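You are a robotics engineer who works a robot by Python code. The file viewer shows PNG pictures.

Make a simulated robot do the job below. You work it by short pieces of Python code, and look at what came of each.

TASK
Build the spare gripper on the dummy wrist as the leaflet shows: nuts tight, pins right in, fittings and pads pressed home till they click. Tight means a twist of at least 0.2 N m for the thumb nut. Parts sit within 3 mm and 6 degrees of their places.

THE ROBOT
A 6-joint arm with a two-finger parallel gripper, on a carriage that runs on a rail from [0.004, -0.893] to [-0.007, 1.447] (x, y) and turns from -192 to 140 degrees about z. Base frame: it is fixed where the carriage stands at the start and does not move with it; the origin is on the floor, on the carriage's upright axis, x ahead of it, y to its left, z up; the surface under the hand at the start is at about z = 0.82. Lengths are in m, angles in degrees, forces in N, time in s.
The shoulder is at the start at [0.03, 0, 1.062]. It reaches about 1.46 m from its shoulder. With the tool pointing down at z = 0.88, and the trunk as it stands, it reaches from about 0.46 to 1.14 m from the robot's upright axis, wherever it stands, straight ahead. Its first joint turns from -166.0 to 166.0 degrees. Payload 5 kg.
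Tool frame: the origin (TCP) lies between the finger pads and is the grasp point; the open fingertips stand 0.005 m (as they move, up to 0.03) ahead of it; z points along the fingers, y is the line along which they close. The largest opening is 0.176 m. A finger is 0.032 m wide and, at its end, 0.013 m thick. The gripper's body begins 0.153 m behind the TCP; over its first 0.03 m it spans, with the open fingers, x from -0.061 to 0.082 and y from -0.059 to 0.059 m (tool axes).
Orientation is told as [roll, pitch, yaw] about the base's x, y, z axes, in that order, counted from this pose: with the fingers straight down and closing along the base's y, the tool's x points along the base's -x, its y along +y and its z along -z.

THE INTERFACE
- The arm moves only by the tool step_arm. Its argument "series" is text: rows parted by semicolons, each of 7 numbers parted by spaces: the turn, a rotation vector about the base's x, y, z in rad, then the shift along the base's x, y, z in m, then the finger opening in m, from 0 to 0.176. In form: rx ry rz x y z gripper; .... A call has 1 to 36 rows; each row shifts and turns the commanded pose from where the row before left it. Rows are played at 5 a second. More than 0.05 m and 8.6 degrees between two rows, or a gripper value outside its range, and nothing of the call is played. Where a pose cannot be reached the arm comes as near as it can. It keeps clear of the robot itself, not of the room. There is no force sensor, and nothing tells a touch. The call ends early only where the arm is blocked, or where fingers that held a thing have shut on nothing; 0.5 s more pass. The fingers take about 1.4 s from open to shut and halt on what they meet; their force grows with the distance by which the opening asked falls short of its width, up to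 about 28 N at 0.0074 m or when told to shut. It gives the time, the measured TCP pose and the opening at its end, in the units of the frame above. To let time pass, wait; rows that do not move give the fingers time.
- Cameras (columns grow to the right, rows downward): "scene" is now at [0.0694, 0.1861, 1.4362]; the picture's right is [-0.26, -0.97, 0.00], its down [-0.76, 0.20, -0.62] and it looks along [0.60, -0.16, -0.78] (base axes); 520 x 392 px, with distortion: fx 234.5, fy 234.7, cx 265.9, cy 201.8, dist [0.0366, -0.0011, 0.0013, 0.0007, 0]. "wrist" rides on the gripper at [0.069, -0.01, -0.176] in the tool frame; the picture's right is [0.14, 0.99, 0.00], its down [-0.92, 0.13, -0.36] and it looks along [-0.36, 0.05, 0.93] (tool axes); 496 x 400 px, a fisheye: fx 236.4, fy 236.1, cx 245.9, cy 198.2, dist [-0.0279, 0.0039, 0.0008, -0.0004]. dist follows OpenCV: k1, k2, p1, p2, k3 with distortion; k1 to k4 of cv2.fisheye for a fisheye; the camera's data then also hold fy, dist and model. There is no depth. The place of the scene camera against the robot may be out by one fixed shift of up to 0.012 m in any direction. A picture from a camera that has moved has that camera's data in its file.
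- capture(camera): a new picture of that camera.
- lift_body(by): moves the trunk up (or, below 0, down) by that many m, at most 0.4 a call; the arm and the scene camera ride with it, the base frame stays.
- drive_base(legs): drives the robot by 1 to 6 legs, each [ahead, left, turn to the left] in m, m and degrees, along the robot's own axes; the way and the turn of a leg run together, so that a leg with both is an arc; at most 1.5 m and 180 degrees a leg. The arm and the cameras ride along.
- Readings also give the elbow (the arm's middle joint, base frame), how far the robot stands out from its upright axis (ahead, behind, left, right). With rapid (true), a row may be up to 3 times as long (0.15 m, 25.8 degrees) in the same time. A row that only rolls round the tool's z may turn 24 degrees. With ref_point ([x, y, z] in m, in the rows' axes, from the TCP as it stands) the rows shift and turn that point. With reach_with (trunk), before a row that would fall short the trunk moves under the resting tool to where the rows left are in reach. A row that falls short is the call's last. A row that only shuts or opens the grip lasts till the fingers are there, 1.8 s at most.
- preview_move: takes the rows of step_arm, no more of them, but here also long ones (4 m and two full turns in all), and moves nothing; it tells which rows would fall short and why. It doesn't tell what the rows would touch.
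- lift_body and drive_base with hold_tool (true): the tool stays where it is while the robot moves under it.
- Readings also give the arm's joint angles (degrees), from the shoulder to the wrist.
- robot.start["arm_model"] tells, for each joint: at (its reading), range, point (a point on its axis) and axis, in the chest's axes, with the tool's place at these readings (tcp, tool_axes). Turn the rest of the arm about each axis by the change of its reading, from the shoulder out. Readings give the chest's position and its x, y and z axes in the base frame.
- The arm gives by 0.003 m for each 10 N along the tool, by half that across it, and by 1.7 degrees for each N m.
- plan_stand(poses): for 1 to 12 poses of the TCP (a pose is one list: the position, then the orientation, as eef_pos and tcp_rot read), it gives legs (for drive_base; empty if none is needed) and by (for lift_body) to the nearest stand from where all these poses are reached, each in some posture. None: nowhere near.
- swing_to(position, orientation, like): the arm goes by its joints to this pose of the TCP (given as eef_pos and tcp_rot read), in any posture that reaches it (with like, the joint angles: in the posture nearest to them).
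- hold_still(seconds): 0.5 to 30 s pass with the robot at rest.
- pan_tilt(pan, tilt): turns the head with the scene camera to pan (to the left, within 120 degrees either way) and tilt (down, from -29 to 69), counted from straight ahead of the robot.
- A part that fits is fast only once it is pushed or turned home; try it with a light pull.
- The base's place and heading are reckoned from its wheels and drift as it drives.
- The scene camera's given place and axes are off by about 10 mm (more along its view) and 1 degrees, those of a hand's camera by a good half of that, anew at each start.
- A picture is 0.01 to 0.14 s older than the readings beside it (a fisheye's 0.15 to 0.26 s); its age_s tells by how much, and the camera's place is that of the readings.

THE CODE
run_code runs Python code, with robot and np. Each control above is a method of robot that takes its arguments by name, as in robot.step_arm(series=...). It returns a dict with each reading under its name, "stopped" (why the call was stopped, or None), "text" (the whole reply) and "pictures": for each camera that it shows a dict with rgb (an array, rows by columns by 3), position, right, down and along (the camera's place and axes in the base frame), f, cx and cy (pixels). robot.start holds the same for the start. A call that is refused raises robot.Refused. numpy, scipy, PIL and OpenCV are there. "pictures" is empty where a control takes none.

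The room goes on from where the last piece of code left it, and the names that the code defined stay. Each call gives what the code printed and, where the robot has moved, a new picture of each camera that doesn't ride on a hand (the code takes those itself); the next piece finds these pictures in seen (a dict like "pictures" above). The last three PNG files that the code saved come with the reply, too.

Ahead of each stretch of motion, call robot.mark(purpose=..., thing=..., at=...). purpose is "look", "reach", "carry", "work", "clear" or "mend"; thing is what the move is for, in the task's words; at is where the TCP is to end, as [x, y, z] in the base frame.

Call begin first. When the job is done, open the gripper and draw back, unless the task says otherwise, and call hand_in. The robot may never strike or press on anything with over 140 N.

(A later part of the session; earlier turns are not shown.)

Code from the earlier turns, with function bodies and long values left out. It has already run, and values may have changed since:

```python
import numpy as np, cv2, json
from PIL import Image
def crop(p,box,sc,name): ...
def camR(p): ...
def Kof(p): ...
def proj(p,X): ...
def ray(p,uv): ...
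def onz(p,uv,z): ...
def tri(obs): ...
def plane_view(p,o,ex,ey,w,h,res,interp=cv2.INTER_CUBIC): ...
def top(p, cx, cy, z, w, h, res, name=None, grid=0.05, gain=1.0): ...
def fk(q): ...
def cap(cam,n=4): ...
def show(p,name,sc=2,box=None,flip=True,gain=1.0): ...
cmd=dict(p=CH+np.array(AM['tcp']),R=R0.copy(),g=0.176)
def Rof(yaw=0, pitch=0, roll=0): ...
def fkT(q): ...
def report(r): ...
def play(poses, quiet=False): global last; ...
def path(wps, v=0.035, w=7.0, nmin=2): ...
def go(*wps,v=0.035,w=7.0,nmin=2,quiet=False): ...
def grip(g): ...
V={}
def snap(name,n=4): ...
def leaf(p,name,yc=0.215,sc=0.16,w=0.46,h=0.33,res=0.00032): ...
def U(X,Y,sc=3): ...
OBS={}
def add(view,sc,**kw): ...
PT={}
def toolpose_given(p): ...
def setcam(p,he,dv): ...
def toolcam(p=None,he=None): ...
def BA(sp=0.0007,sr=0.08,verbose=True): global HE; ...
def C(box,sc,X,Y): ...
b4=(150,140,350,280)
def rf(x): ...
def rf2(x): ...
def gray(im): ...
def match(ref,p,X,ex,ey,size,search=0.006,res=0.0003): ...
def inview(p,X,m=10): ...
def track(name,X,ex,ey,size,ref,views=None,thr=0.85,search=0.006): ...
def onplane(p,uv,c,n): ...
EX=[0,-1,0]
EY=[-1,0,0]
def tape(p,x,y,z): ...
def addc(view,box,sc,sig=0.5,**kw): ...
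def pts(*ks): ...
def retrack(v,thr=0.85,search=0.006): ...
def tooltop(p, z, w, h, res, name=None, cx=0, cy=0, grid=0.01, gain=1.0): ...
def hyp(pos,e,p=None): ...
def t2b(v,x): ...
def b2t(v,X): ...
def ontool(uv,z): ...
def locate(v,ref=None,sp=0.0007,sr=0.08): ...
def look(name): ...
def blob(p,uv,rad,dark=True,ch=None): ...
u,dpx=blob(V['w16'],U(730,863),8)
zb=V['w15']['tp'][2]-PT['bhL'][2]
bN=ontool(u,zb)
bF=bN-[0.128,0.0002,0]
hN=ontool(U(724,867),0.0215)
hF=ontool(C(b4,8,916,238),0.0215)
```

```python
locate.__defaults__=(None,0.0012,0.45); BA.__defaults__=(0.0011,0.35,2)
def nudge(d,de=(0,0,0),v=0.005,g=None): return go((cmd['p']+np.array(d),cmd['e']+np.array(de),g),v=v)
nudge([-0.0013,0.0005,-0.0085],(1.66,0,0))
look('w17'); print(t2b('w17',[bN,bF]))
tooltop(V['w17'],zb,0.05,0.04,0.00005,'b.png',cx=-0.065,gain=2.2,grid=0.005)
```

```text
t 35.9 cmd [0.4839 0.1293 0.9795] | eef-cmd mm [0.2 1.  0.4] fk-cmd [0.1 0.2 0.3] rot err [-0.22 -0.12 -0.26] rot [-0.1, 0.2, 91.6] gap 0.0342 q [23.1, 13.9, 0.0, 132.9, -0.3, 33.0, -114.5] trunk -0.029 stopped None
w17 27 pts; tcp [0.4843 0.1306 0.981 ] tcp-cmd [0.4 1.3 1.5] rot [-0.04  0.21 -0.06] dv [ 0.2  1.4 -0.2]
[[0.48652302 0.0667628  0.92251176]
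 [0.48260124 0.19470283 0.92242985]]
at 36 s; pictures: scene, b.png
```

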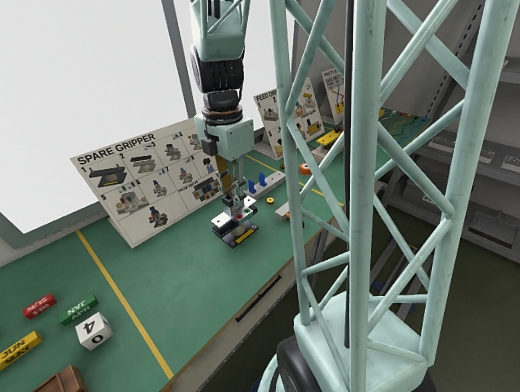

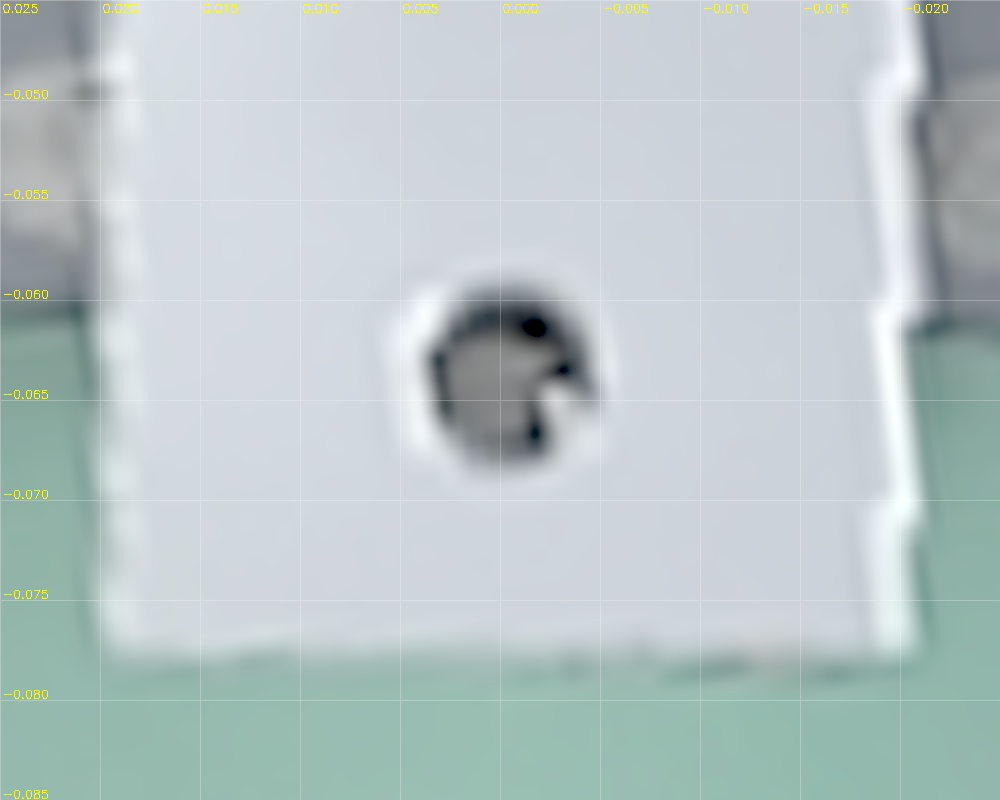

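```python
last=robot.hold_still(seconds=0.5); report(last)
look('w18'); print(t2b('w18',[bN,bF]))
H=t2b('w18',[bN,bF]); T=np.array([[0.4846,0.0660],[0.4840,0.1942]])
d=T.mean(0)-H.mean(0)[:2]; dy=np.degrees(np.arctan2(*(T[1]-T[0])[::-1])-np.arctan2(*(H[1]-H[0])[1::-1])); print(d,dy)
def go(*wps,v=0.035,w=7.0,nmin=2,quiet=False,settle=3):
    P,e=path(wps,v,w,nmin); cmd['e']=e; return play(P+[P[-1]]*settle,quiet)
def nudge(d,de=(0,0,0),v=0.005,g=None,settle=3): return go((cmd['p']+np.array(d),cmd['e']+np.array(de),g),v=v,settle=settle)
nudge([d[0],d[1],-0.001],(dy,0,0))
look('w19'); print(t2b('w19',[bN,bF]))
tooltop(V['w19'],zb,0.05,0.04,0.00005,'b.png',cx=-0.065,gain=2.2,grid=0.005)
```

```text
t 36.4 cmd [0.4839 0.1293 0.9795] | eef-cmd mm [0.2 0.9 0.4] fk-cmd [-0.6  0.1  0.3] rot err [-0.23 -0.   -0.37] rot [0.0, 0.3, 91.5] gap 0.0342 q [23.1, 13.9, 0.0, 132.9, -0.4, 33.1, -114.3] trunk -0.029 stopped None
w18 27 pts; tcp [0.4843 0.1307 0.9808] tcp-cmd [0.4 1.4 1.3] rot [-0.1   0.08 -0.16] dv [ 0.3  1.6 -0.3]
[[0.48659558 0.06674229 0.92235761]
 [0.4828932  0.1946887  0.9221398 ]]
[-0.00044439 -0.0006155 ] -1.3893519547196365
t 37.5 cmd [0.4835 0.1287 0.9785] | eef-cmd mm [0.2 0.7 0.7] fk-cmd [-0.3 -0.7  0.4] rot err [-0.03 -0.09 -0.22] rot [-0.1, 0.1, 90.4] gap 0.0342 q [23.4, 14.0, 0.0, 132.9, 0.0, 33.0, -113.7] trunk -0.029 stopped None
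w19 27 pts; tcp [0.4834 0.1295 0.9803] tcp-cmd [-0.1  0.8  1.8] rot [ 0.08  0.04 -0.02] dv [-0.2  0.3  0.3]
[[0.4842624  0.06575214 0.92165462]
 [0.48334749 0.19374889 0.92184167]]
at 38 s; pictures: scene, b.png
```

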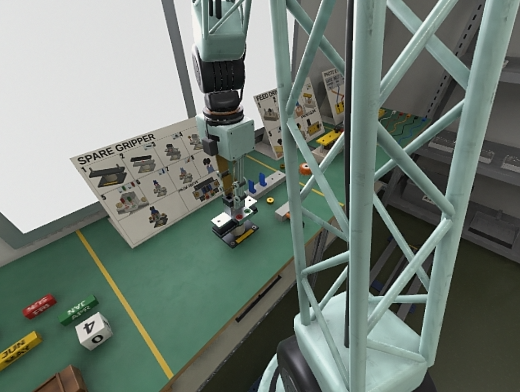

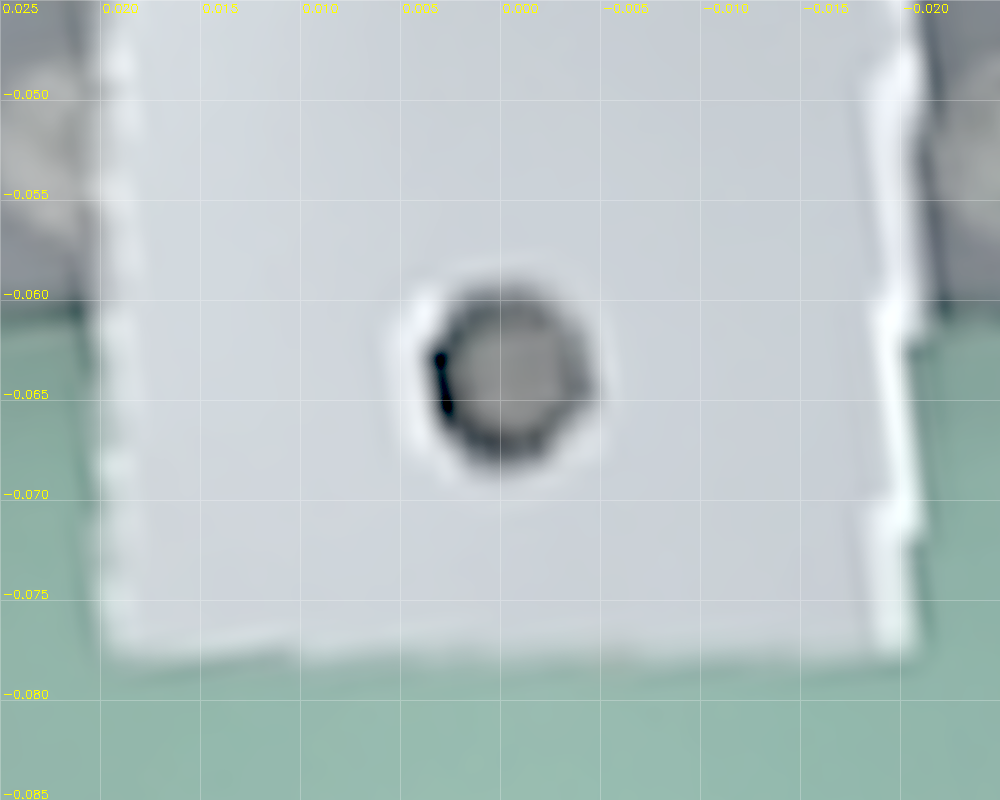

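```python
nudge([0.0004,0.0002,-0.010],v=0.004,settle=0)
if fkT(last['joint angles'])[0][2]-cmd['p'][2]<0.0015:
    nudge([0,0,-0.0175],v=0.007)
look('w20'); print(t2b('w20',[bN,bF]))
tooltop(V['w20'],zb,0.12,0.2,0.0002,'b.png',gain=1.3)
S=cap('scene'); show(S,'a.png',8,(190,150,290,260),flip=False)
```

```text
t 39.0 cmd [0.4839 0.1289 0.9685] | eef-cmd mm [ 0.4  0.3 -0.5] fk-cmd [-1.1 -0.1 -0.4] rot err [-0.04  0.03 -0.13] rot [0.0, 0.1, 90.3] gap 0.0342 q [23.3, 14.9, 0.0, 133.5, -0.1, 31.6, -113.6] trunk -0.029 stopped None
t 40.4 cmd [0.4839 0.1289 0.951 ] | eef-cmd mm [-0.2  0.3  5. ] fk-cmd [ 0.3 -0.3  6. ] rot err [-0.17 -0.03 -0.16] rot [0.0, 0.2, 90.3] gap 0.0342 q [23.2, 15.9, 0.0, 134.0, -0.3, 30.0, -113.3] trunk -0.029 stopped None
w20 25 pts; tcp [0.4837 0.1302 0.9574] tcp-cmd [-0.2  1.3  6.4] rot [-0.06  0.08 -0.03] dv [ 1.1  0.3 -0. ]
[[0.48451331 0.06624818 0.89890529]
 [0.48361282 0.19424509 0.89876768]]
at 40 s; pictures: scene, b.png, a.png
```

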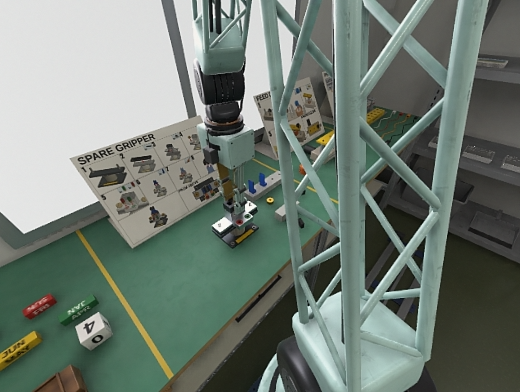

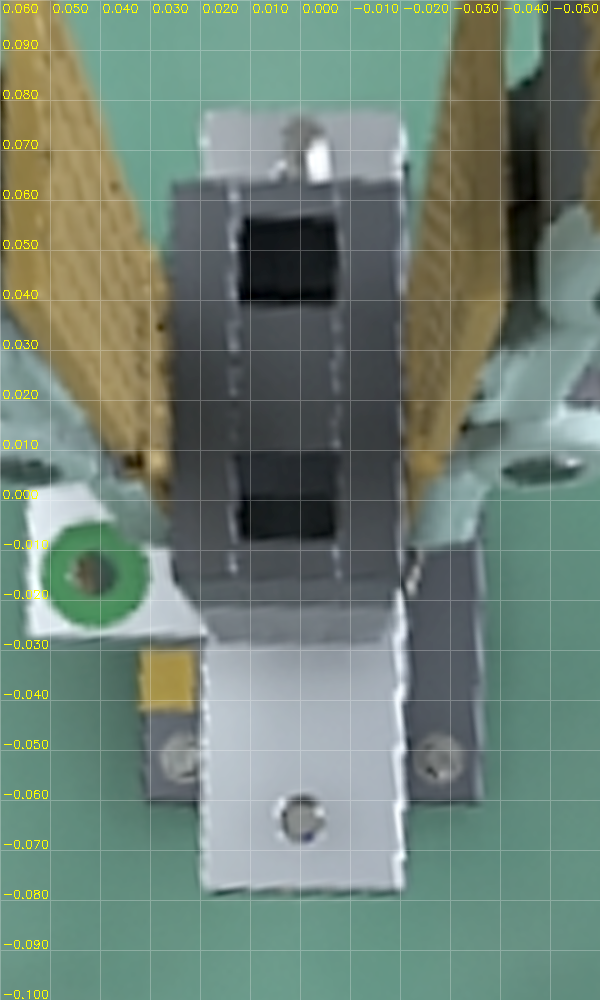

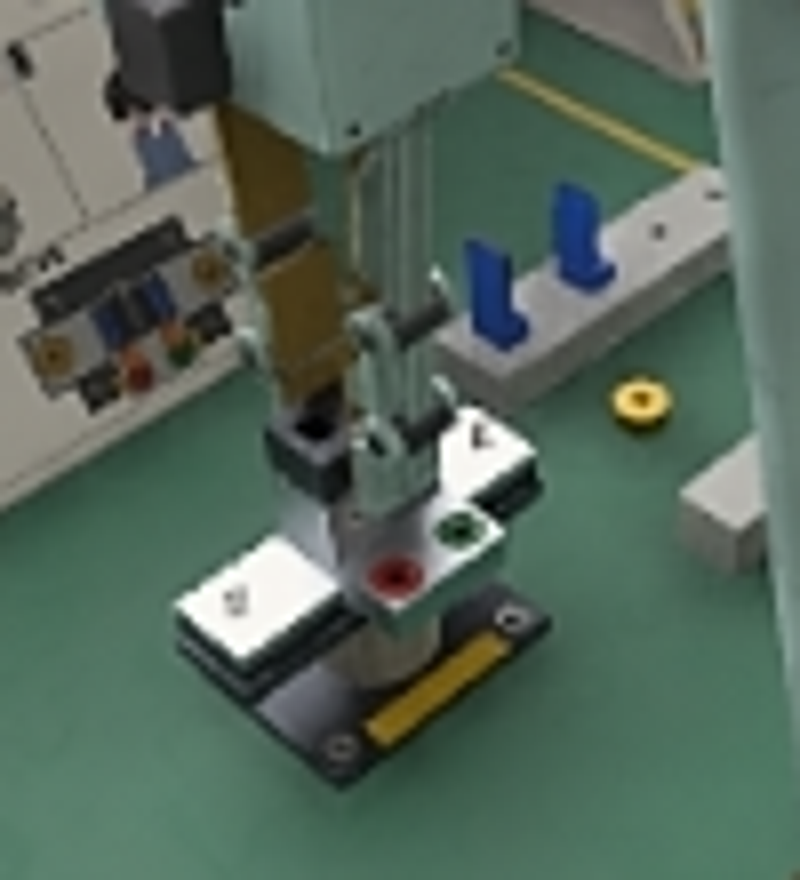

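```python
def side(p,o,ex,w,h,res,name,grid=0.01,gain=1.0,ey=(0,0,-1)):
    im=plane_view(p,o,ex,ey,w,h,res); im=np.ascontiguousarray((255*(im/255.)**(1/gain)).astype(np.uint8)); H,W=im.shape[:2]; ov=im.copy()
    c0=np.dot(o,ex); c1=np.dot(o,ey); sx=np.sign(sum(ex)); sy=np.sign(sum(ey))
    for a in np.arange(np.ceil((c0-w/2)/grid),np.floor((c0+w/2)/grid)+1)*grid:
        u=int(round(W/2+(a-c0)/res)); cv2.line(ov,(u,0),(u,H),(255,255,255),1)
        for I in(im,ov): cv2.putText(I,'%.3f'%(a*sx),(u+2,12),0,0.4,(255,255,0),1)
    for a in np.arange(np.ceil((c1-h/2)/grid),np.floor((c1+h/2)/grid)+1)*grid:
        v=int(round(H/2+(a-c1)/res)); cv2.line(ov,(0,v),(W,v),(255,255,255),1)
        for I in(im,ov): cv2.putText(I,'%.3f'%(a*sy),(2,v-2),0,0.4,(255,255,0),1)
    im=cv2.addWeighted(im,0.75,ov,0.25,0)
    if name: Image.fromarray(im).save(name)
    return im
side(toolcam(V['w9']),[0.017,0,-0.03],[0,-1,0],0.12,0.14,0.00013,'a.png',ey=(0,0,1))
side(toolcam(V['w9']),[0.021,0,-0.03],[0,-1,0],0.12,0.14,0.00013,'b.png',ey=(0,0,1))
top(V['w19'],0.45,-0.05,0.839,0.2,0.3,0.0003,'c.png',0.02,1.3)
```

```text
at 40 s; pictures: a.png, b.png, c.png
```

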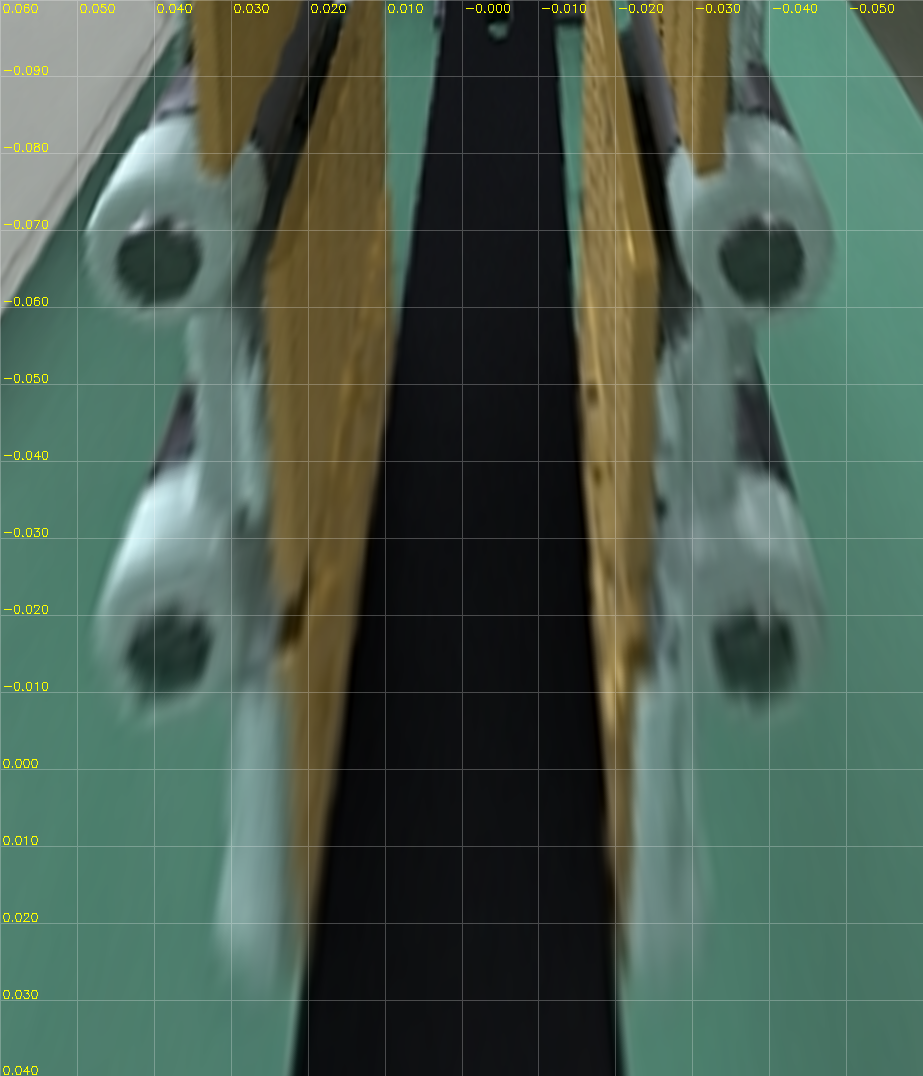

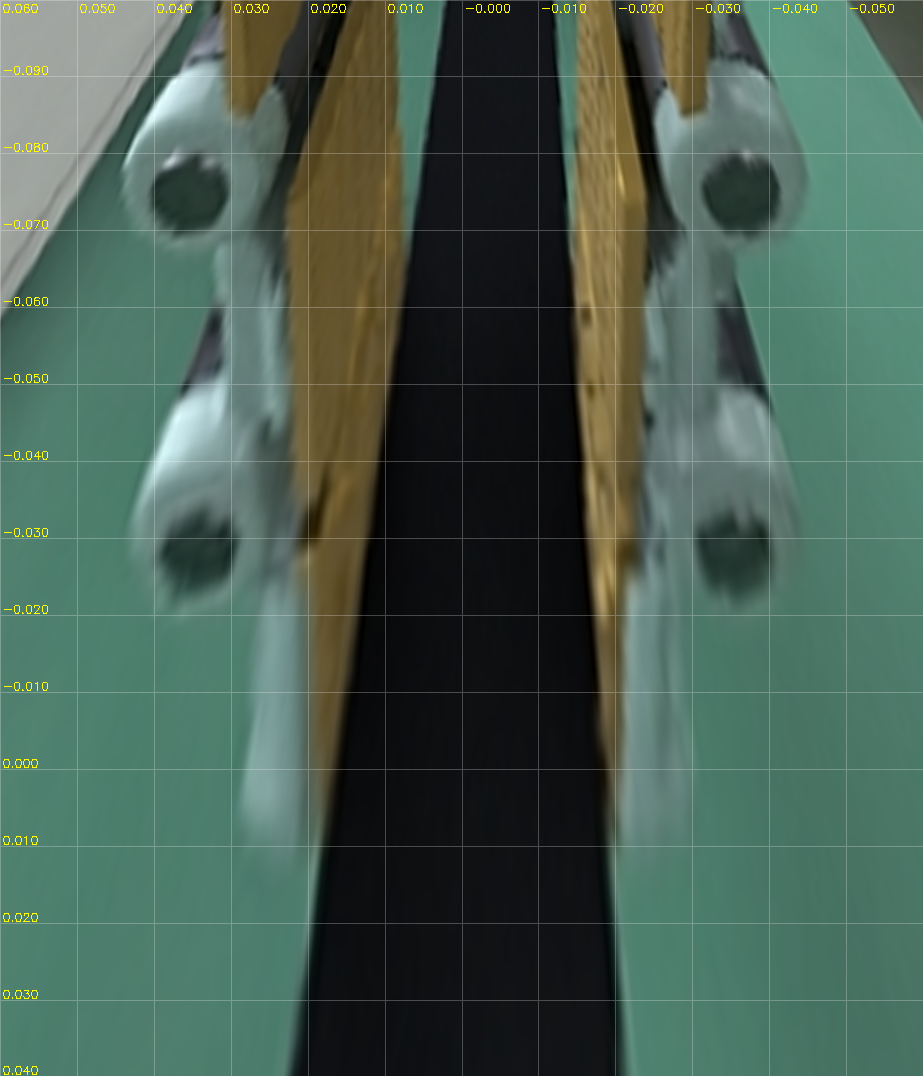

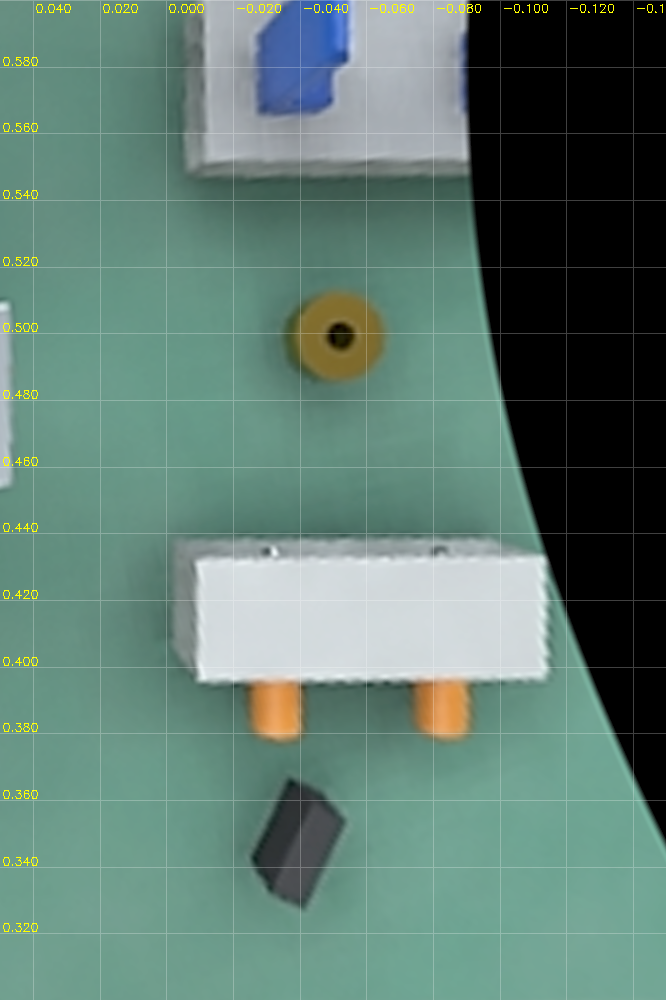

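```python
robot.mark(purpose='clear',thing='gripper body',at=[0.484,0.12,0.998])
play([(cmd['p']+[0,0,0.004],cmd['R'],0.015)]+[(cmd['p']+[0,0,0.005],cmd['R'],0.046)]*2,quiet=True)
robot.mark(purpose='reach',thing='thumb nut',at=[0.4993,-0.0525,0.856])
go(([0.484,0.122,0.995],None,0.046),([0.49,0.04,1.0],None,0.042),([0.4985,-0.047,0.93],None,None),([0.4993,-0.0525,0.878],None,None))
look('w21'); print(b2t('w21',PT['nutA']))
show(V['w21'],'a.png',3); tooltop(V['w21'],V['w21']['tp'][2]-0.839,0.08,0.06,0.0001,'b.png',gain=1.3,grid=0.005)
```

```text
t 43.9 cmd [ 0.4993 -0.0525  0.878 ] | eef-cmd mm [ 0.7  0.5 -0.5] fk-cmd [ 0.8 -0.7  0. ] rot err [-0.05 -0.07 -0.12] rot [0.0, 0.0, 90.3] gap 0.0417 q [38.7, 28.7, 0.0, 124.4, 0.0, 26.8, -129.1] trunk -0.029 stopped None
w21 6 pts; tcp [ 0.4996 -0.0512  0.8793] tcp-cmd [0.3 1.3 1.3] rot [0.03 0.13 0.03] dv [-0.   1.2  0.2]
[0.00052447 0.00023018 0.04025527]
at 44 s; pictures: scene, a.png, b.png
```

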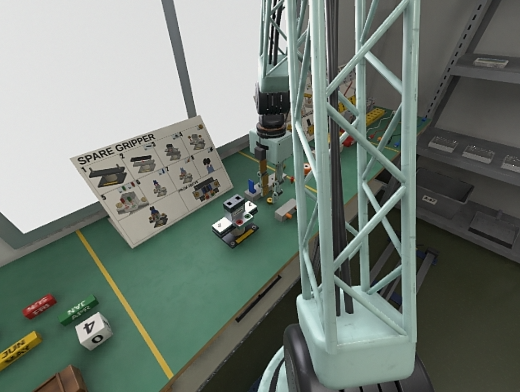

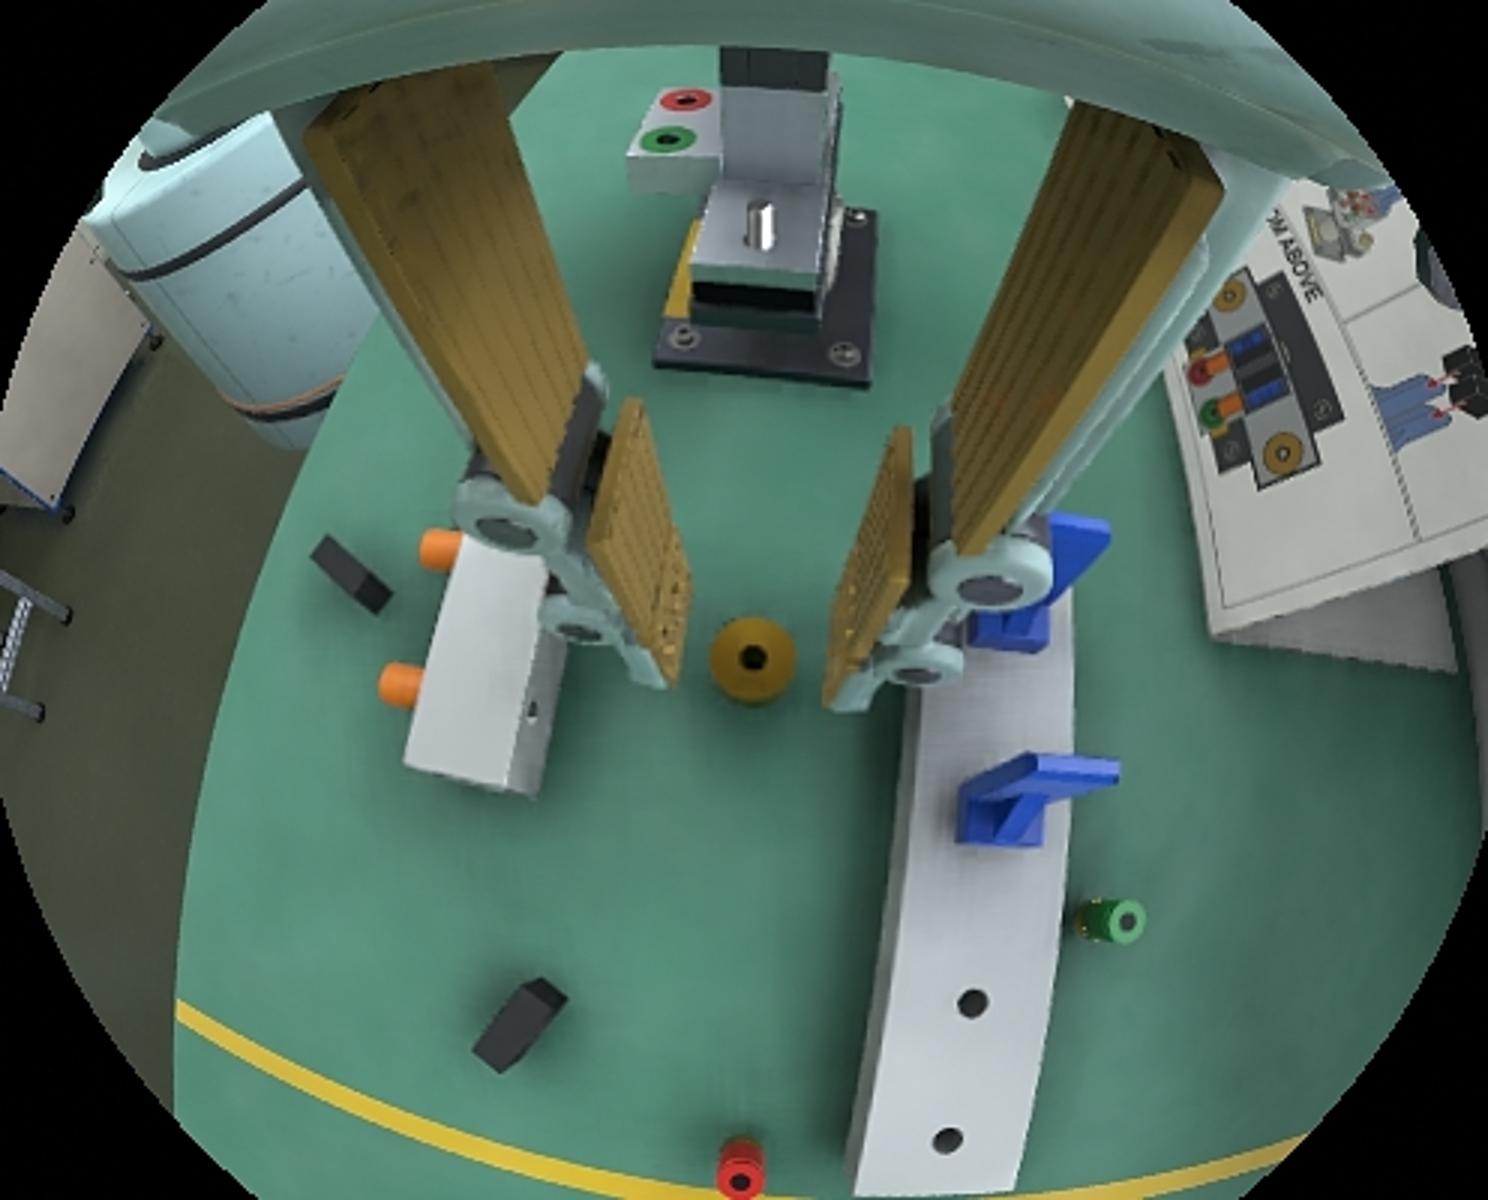

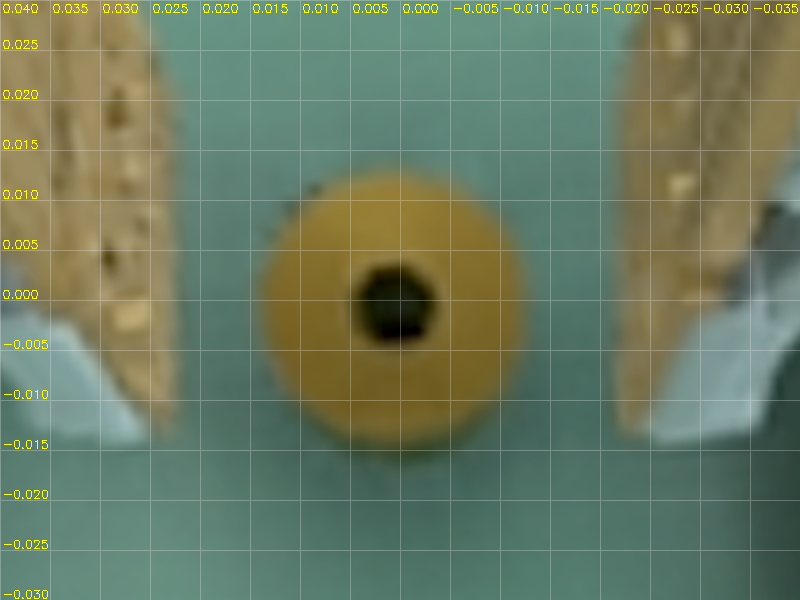

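```python
add('w21',3,nutA=(754,657),rh3=(973,1003),rh4=(947,1140),gtop=(1128,921),rtop=(740,1182),scFR=(845,353),scNR=(683,336),lBR=(1213,638),gp2=(668,139),rp2=(686,99))
add('w10',3,rtop=(772,168)); add('w13',3,rtop=(992,218)); add('w2',3,rtop=(1296,1046)); add('w1',2.5,rtop=(827,898))
BA(verbose=3); pts('nutA','nutB','gtop','rtop','rh3','rh4','stL','stR','scNR')
for k in('rh3','rh4'): track(k+'t',PT[k],EX,EY,0.018,'w21',thr=0.8)
nudge([-0.0006,-0.0006,-0.0235],v=0.012,settle=0)
def grip(g,settle=2): return play([(cmd['p'],cmd['R'],g)]*(1+settle))
grip(0.012); look('w22')
zn=V['w22']['tp'][2]-PT['nutA'][2]; print(zn)
tooltop(V['w22'],zn,0.08,0.06,0.0001,'b.png',gain=1.3,grid=0.005)
side(V['w21'],[0.484,0.066,0.895],[1,0,0],0.08,0.07,0.0001,'a.png',0.005)
```

```text
HE mm [-5.4   2.41  8.92] deg [-0.32 -0.16  0.27] sd [0.41 0.3  1.21] [0.08 0.09 0.08]
w19 27 med px 0.05 dv [-0.3 -0.2  0.3] [0.01 0.03 0.14] tcp-cmd [-0.3  0.4  1.8] [-0.03 -0.08 -0.12]
w20 25 med px 0.06 dv [ 0.8 -0.2  0.1] [-0.02 -0.02  0.  ] tcp-cmd [-0.4  0.8  6.5] [-0.2  -0.03 -0.15]
w21 14 med px 0.06 dv [ 0.2  0.2 -0.3] [0.09 0.05 0.12] tcp-cmd [0.5 0.3 0.8] [ 0.05  0.02 -0.01]
nutA [ 0.4994 -0.0523  0.838 ] 7 max px 0.33
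nutB [ 0.6186 -0.2663  0.8387] 4 max px 0.33
gtop [ 0.6208 -0.1244  0.8525] 5 max px 0.20
rtop [ 0.5183 -0.2105  0.8518] 5 max px 0.42
rh3 [ 0.5763 -0.15    0.8457] 4 max px 0.25
rh4 [ 0.5762 -0.1949  0.8455] 5 max px 0.31
stL [0.4843 0.1939 0.9117] 6 max px 1.20
stR [0.4844 0.0649 0.9105] 4 max px 1.30
scNR [0.4506 0.0826 0.8287] 2 max px 0.19
t 45.3 cmd [ 0.4987 -0.0531  0.8545] | eef-cmd mm [ 0.2  0.7 -0.1] fk-cmd [-0.6  0.1  0.1] rot err [ 0.01  0.   -0.12] rot [0.0, 0.0, 90.3] gap 0.0417 q [38.8, 30.6, 0.0, 125.2, 0.0, 24.2, -129.2] trunk -0.029 stopped None
t 46.4 cmd [ 0.4987 -0.0531  0.8545] | eef-cmd mm [ 0.2  0.7 -0.2] fk-cmd [-0.6  0.1  0.1] rot err [ 0.01  0.   -0.12] rot [0.0, 0.0, 90.3] gap 0.0268 q [38.8, 30.6, 0.0, 125.2, 0.0, 24.2, -129.2] trunk -0.029 stopped None
w22 7 pts; tcp [ 0.4982 -0.0523  0.8554] tcp-cmd [-0.5  0.8  0.9] rot [-0.04  0.08 -0.14] dv [ 0.1 -0.8 -0.1]
0.01743222379920273
at 46 s; pictures: scene, b.png, a.png
```

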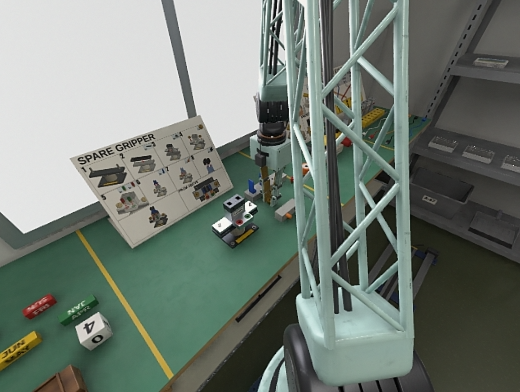

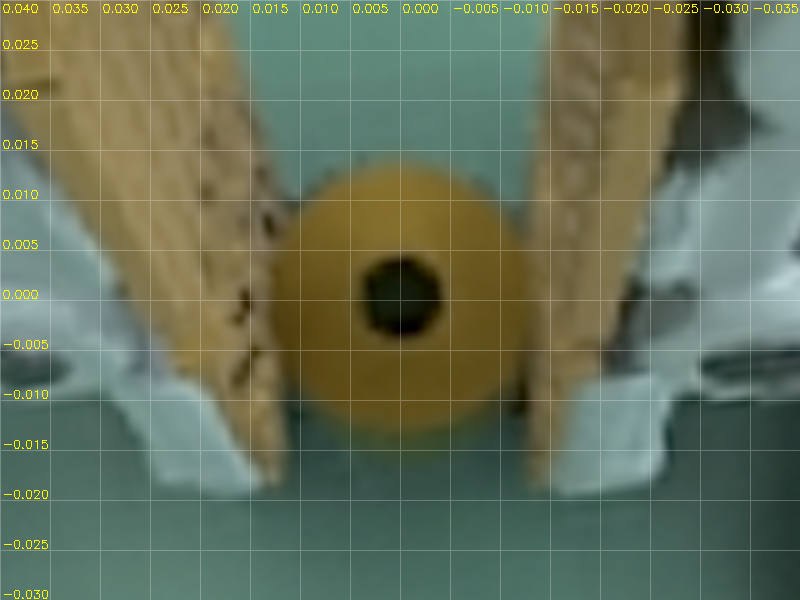

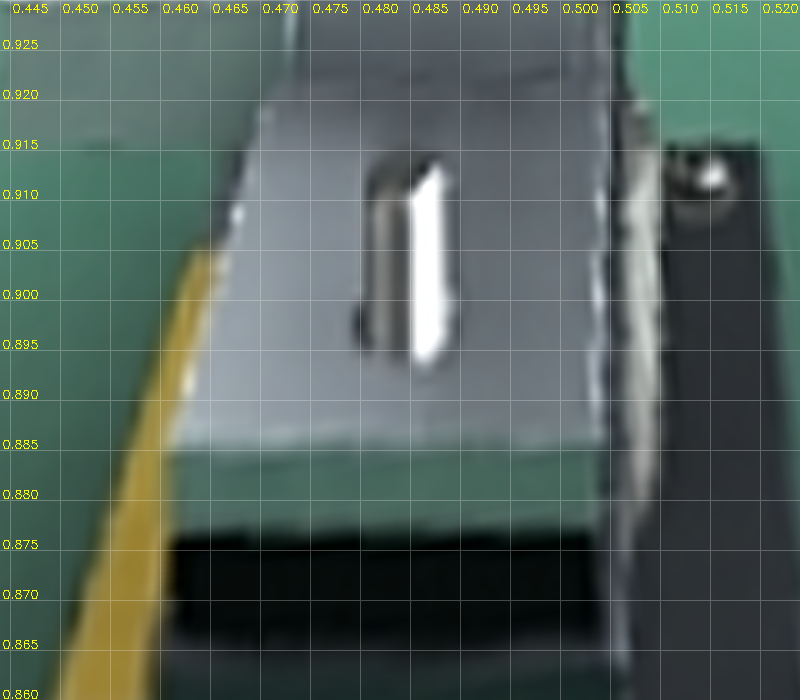

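```python
robot.mark(purpose='carry',thing='thumb nut',at=[0.4849,0.065,0.947])
go(([0.497,-0.045,0.90],94,None),([0.489,0.03,0.962],116,None),([0.4849,0.065,0.953],124,None),v=0.03)
look('w23'); show(V['w23'],'a.png',3)
top(V['w23'],0.484,0.09,0.8978,0.12,0.12,0.00012,'b.png',0.01,1.2); top(V['w20'],0.484,0.09,0.8978,0.12,0.12,0.00012,'c.png',0.01,1.2)
```

```text
t 48.7 cmd [0.4849 0.065  0.953 ] | eef-cmd mm [-1.6 -1.4  0.1] fk-cmd [-2.3 -0.4  0.3] rot err [ 0.09 -0.16 -0.15] rot [-0.1, 0.0, 123.8] gap 0.0268 q [29.9, 17.9, 0.0, 131.1, 0.3, 30.9, -154.0] trunk -0.029 stopped None
w23 15 pts; tcp [0.483  0.0653 0.9545] tcp-cmd [-1.9  0.3  1.5] rot [ 0.   -0.05 -0.09] dv [-0.4 -0.3  0.4]
at 49 s; pictures: scene, a.png, b.png, c.png
```

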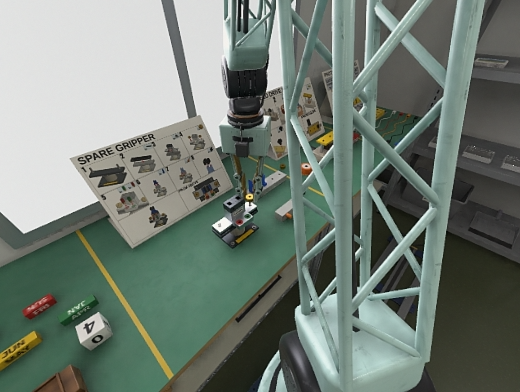

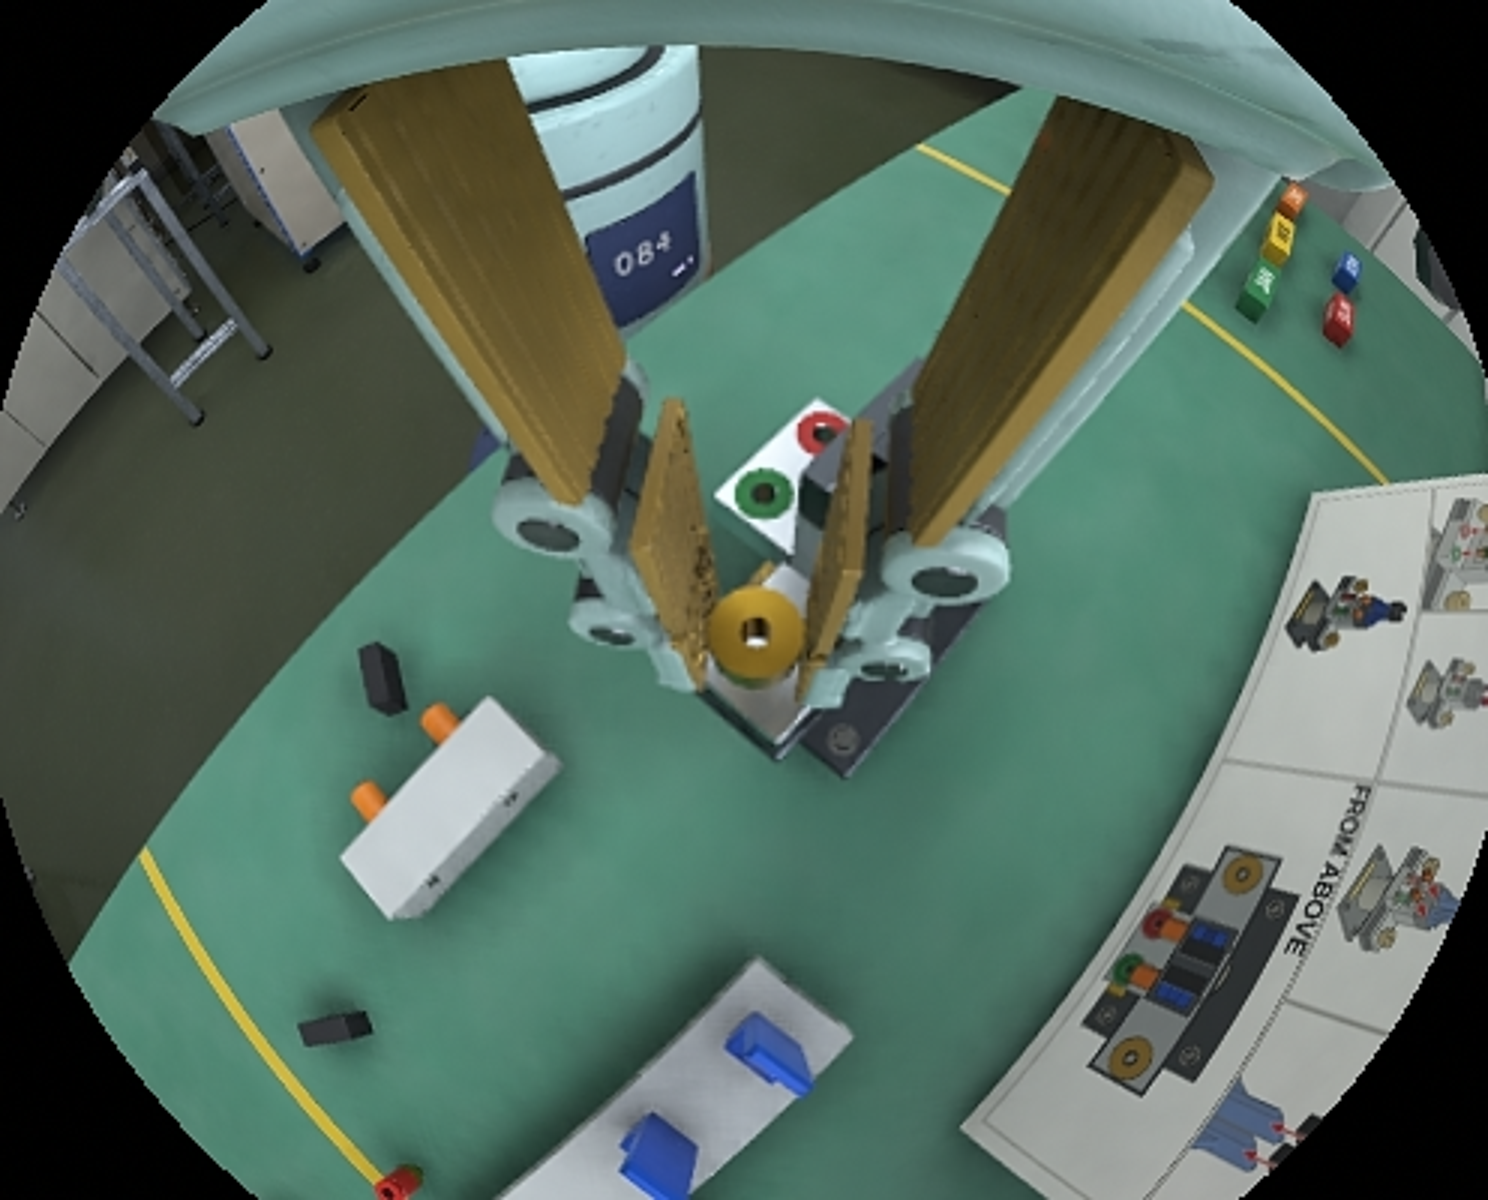

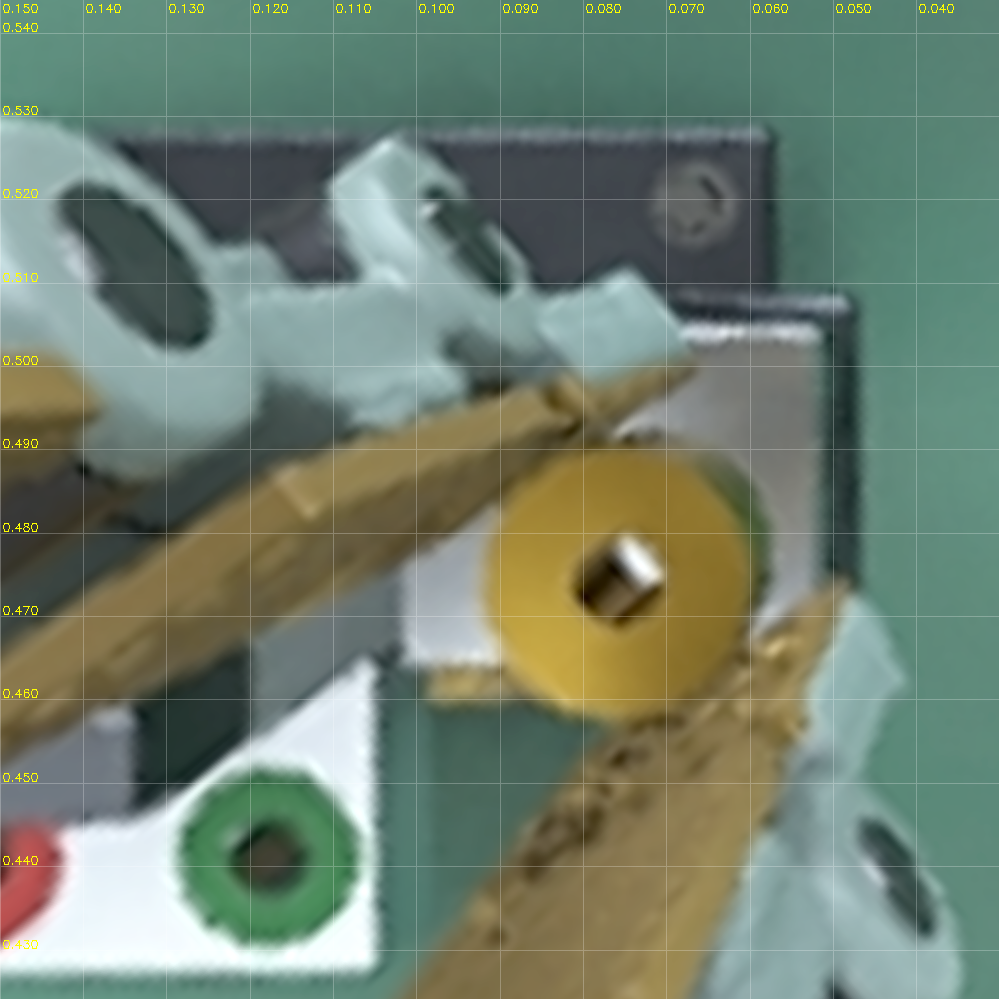

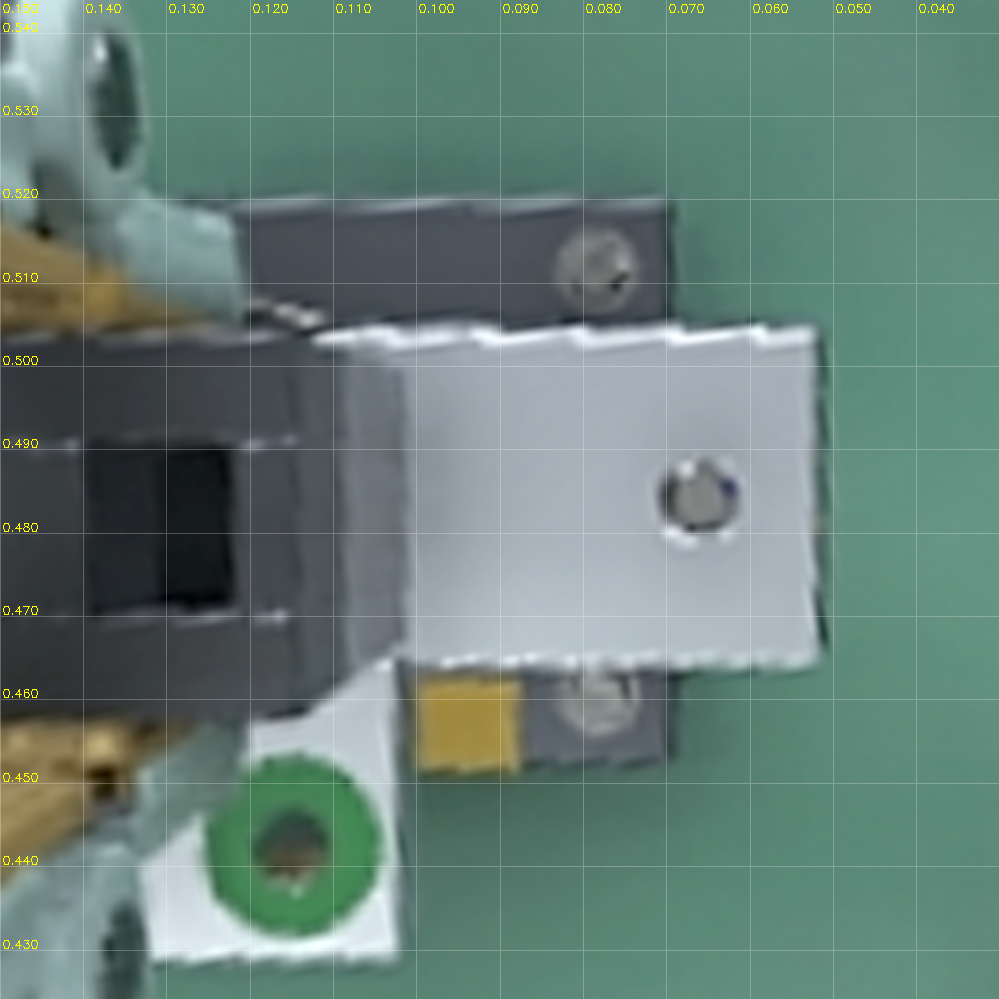

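```python
def ring(p,X,col,r=0.014):
    im=plane_view(p,X,[1,0,0],[0,1,0],2*r+1e-9,2*r+1e-9,0.0001).astype(float)
    s=(im[...,1]-np.maximum(im[...,0],im[...,2])) if col=='g' else (im[...,0]-im[...,1])
    m=(s>0.5*np.percentile(s,90)).astype(np.uint8); cs,_=cv2.findContours(m,cv2.RETR_EXTERNAL,cv2.CHAIN_APPROX_NONE); c=max(cs,key=cv2.contourArea)
    e=cv2.fitEllipse(c); return np.array(X)+np.r_[(np.array(e[0])-im.shape[0]/2)*1e-4,0],np.array(e[1])*0.1
for v in('w21','w23'):
    Y,sz=ring(V[v],[0.445,0.113,0.908],'g',0.0115); print(v,Y,sz)
add('w23',3,gp2=(764,493),rp2=(824,433),scFR=(843,740),lBR=(960,1128),lBL=(1312,492),rtop=(391,1192))
BA(verbose=2); pts('gp2','rp2','stR','sbR'); track('gp2t',PT['gp2'],EX,EY,0.021,'w23',views=['w21','w22'],thr=0.8); PT['gp2t']=PT['gp2'].copy()
nudge([0.0016,0.0004,-0.004],v=0.003); look('w24')
```

```text
w21 [0.44427942 0.11312816 0.908     ] [20.26475983 20.67319031]
w23 [0.44465676 0.11304994 0.908     ] [19.67978821 20.15507507]
HE mm [-5.47  2.37  8.98] deg [-0.34 -0.15  0.26] sd [0.39 0.28 1.19] [0.08 0.08 0.08]
w22 7 med px 0.05 dv [ 0.1 -0.5 -0.2] [-0.06  0.05 -0.1 ] tcp-cmd [-0.4  1.   0.9] [-0.01  0.08 -0.16]
w23 21 med px 0.10 dv [-0.5 -0.   0.6] [-0.18  0.05  0.04] tcp-cmd [-2.1  0.6  1.7] [-0.05 -0.08 -0.14]
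gp2 [0.4447 0.1137 0.9078] 2 max px 0.00
rp2 [0.4443 0.1477 0.9082] 2 max px 0.03
stR [0.4844 0.065  0.9105] 4 max px 1.29
sbR [0.4851 0.066  0.8819] 3 max px 1.18
t 50.0 cmd [0.4865 0.0654 0.949 ] | eef-cmd mm [-0.6  0.3  0. ] fk-cmd [-1.5 -0.4 -0.3] rot err [ 0.05 -0.13 -0.07] rot [-0.1, 0.1, 123.8] gap 0.0268 q [29.7, 18.4, 0.0, 131.1, 0.2, 30.4, -153.8] trunk -0.029 stopped None
w24 16 pts; tcp [0.4859 0.0659 0.9495] tcp-cmd [-0.6  0.5  0.5] rot [-0.   -0.03 -0.16] dv [0.4 1.2 0. ]
at 50 s; pictures: scene
```

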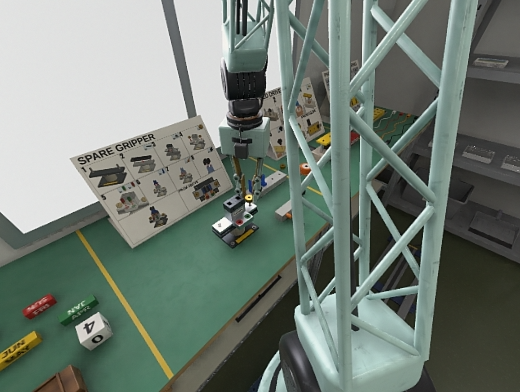

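```python
def newpatch(name,v,xy,z,size=0.018,views=None):
    X=onz(V[v],U(*xy),z); track(name,X,EX,EY,size,v,views=views,thr=0.9); PT[name]=X
add('w23',3,pbNL=(490,697),pbNR=(341,858),rkNL=(758,957),rkFL=(853,1036)); add('w21',3,pbNR=(404,763)); add('w19',3); add('w10',3,pbNR=(962,294)); add('w13',3,pbNL=(1191,560))
print(tri([(V[v],o[0]) for v,o in OBS['pbNR'].items()]))
newpatch('scFRt','w23',(843,740),0.829,0.015,['w24']); newpatch('pbNRt','w23',(341,858),0.853,0.018,['w24']); newpatch('rkFLt','w23',(853,1036),0.8455,0.018,['w24']); newpatch('ledget','w23',(715,496),0.908,0.009,['w24'])
locate('w24')
```

```text
(array([ 0.40044785, -0.10582057,  0.85102669]), [[-0.0, 0.1], [0.4, -0.0], [0.2, -0.0]])
w24 19 pts; tcp [0.4859 0.0659 0.9497] tcp-cmd [-0.6  0.5  0.7] rot [-0.01  0.01 -0.16] dv [0.4 1.2 0.2]
at 50 s; pictures: none, as the robot has not moved
```

```python
nudge([-0.001,0,-0.001],v=0.003,settle=0); nudge([0,0,-0.0045],v=0.002); look('w25')
tooltop(V['w25'],zn,0.08,0.06,0.0001,'b.png',gain=1.3,grid=0.005)
```

```text
t 50.8 cmd [0.4855 0.0654 0.948 ] | eef-cmd mm [-0.2  0.7  0.8] fk-cmd [-1.1 -0.  -0.3] rot err [-0.   -0.22 -0.17] rot [-0.1, 0.1, 123.8] gap 0.0268 q [29.7, 18.4, 0.0, 131.3, 0.2, 30.1, -153.7] trunk -0.029 stopped None
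t 52.2 cmd [0.4855 0.0654 0.9435] | eef-cmd mm [-0.4  0.1  0.5] fk-cmd [-0.9 -0.2  0.1] rot err [ 0.04 -0.13 -0.17] rot [-0.1, 0.1, 123.8] gap 0.0268 q [29.7, 18.8, 0.0, 131.4, 0.2, 29.7, -153.7] trunk -0.029 stopped None
w25 18 pts; tcp [0.4853 0.0665 0.9453] tcp-cmd [-0.2  1.1  1.8] rot [-0.03 -0.   -0.17] dv [ 1.1  0.3 -0.3]
at 52 s; pictures: scene, b.png
```

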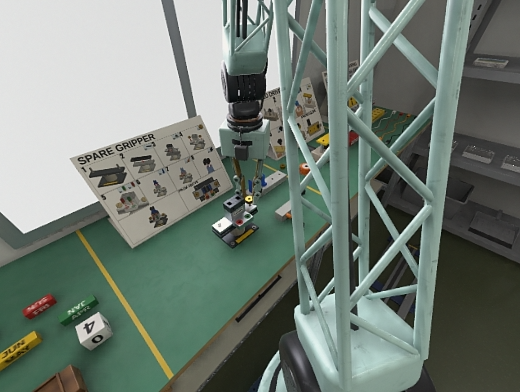

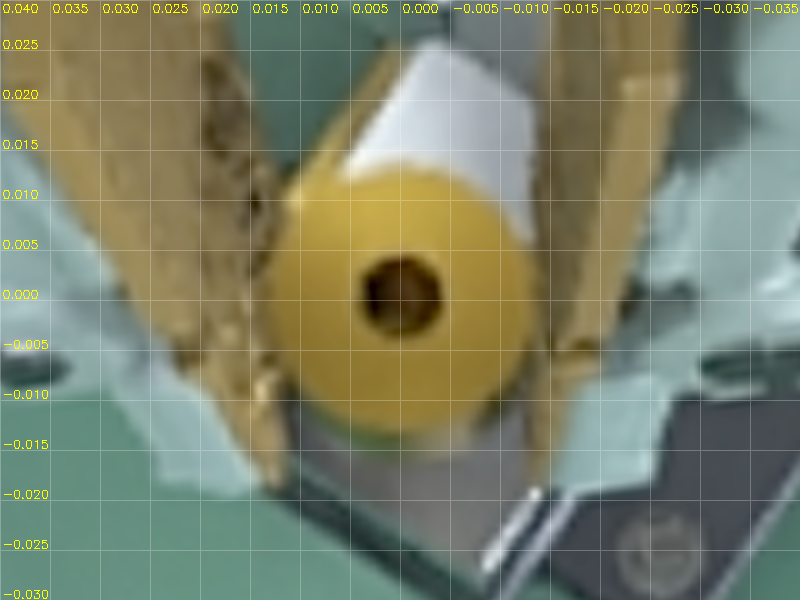

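```python
robot.mark(purpose='work',thing='thumb nut',at=[0.485,0.065,0.933])
nudge([-0.0006,-0.0006,-0.005],v=0.002); look('w26')
tooltop(V['w26'],zn,0.08,0.06,0.0001,'b.png',gain=1.3,grid=0.005)
```

```text
t 53.9 cmd [0.4849 0.0648 0.9385] | eef-cmd mm [-0.6 -0.8  1.8] fk-cmd [ 0.1 -0.5  0.9] rot err [ 0.08 -0.15 -0.16] rot [-0.1, 0.0, 123.8] gap 0.0268 q [29.8, 19.2, 0.0, 131.5, 0.3, 29.2, -153.9] trunk -0.029 stopped None
w26 18 pts; tcp [0.4851 0.0654 0.941 ] tcp-cmd [0.2 0.6 2.5] rot [-0.03 -0.02 -0.16] dv [ 1.3 -0.3 -0.7]
at 54 s; pictures: scene, b.png
```

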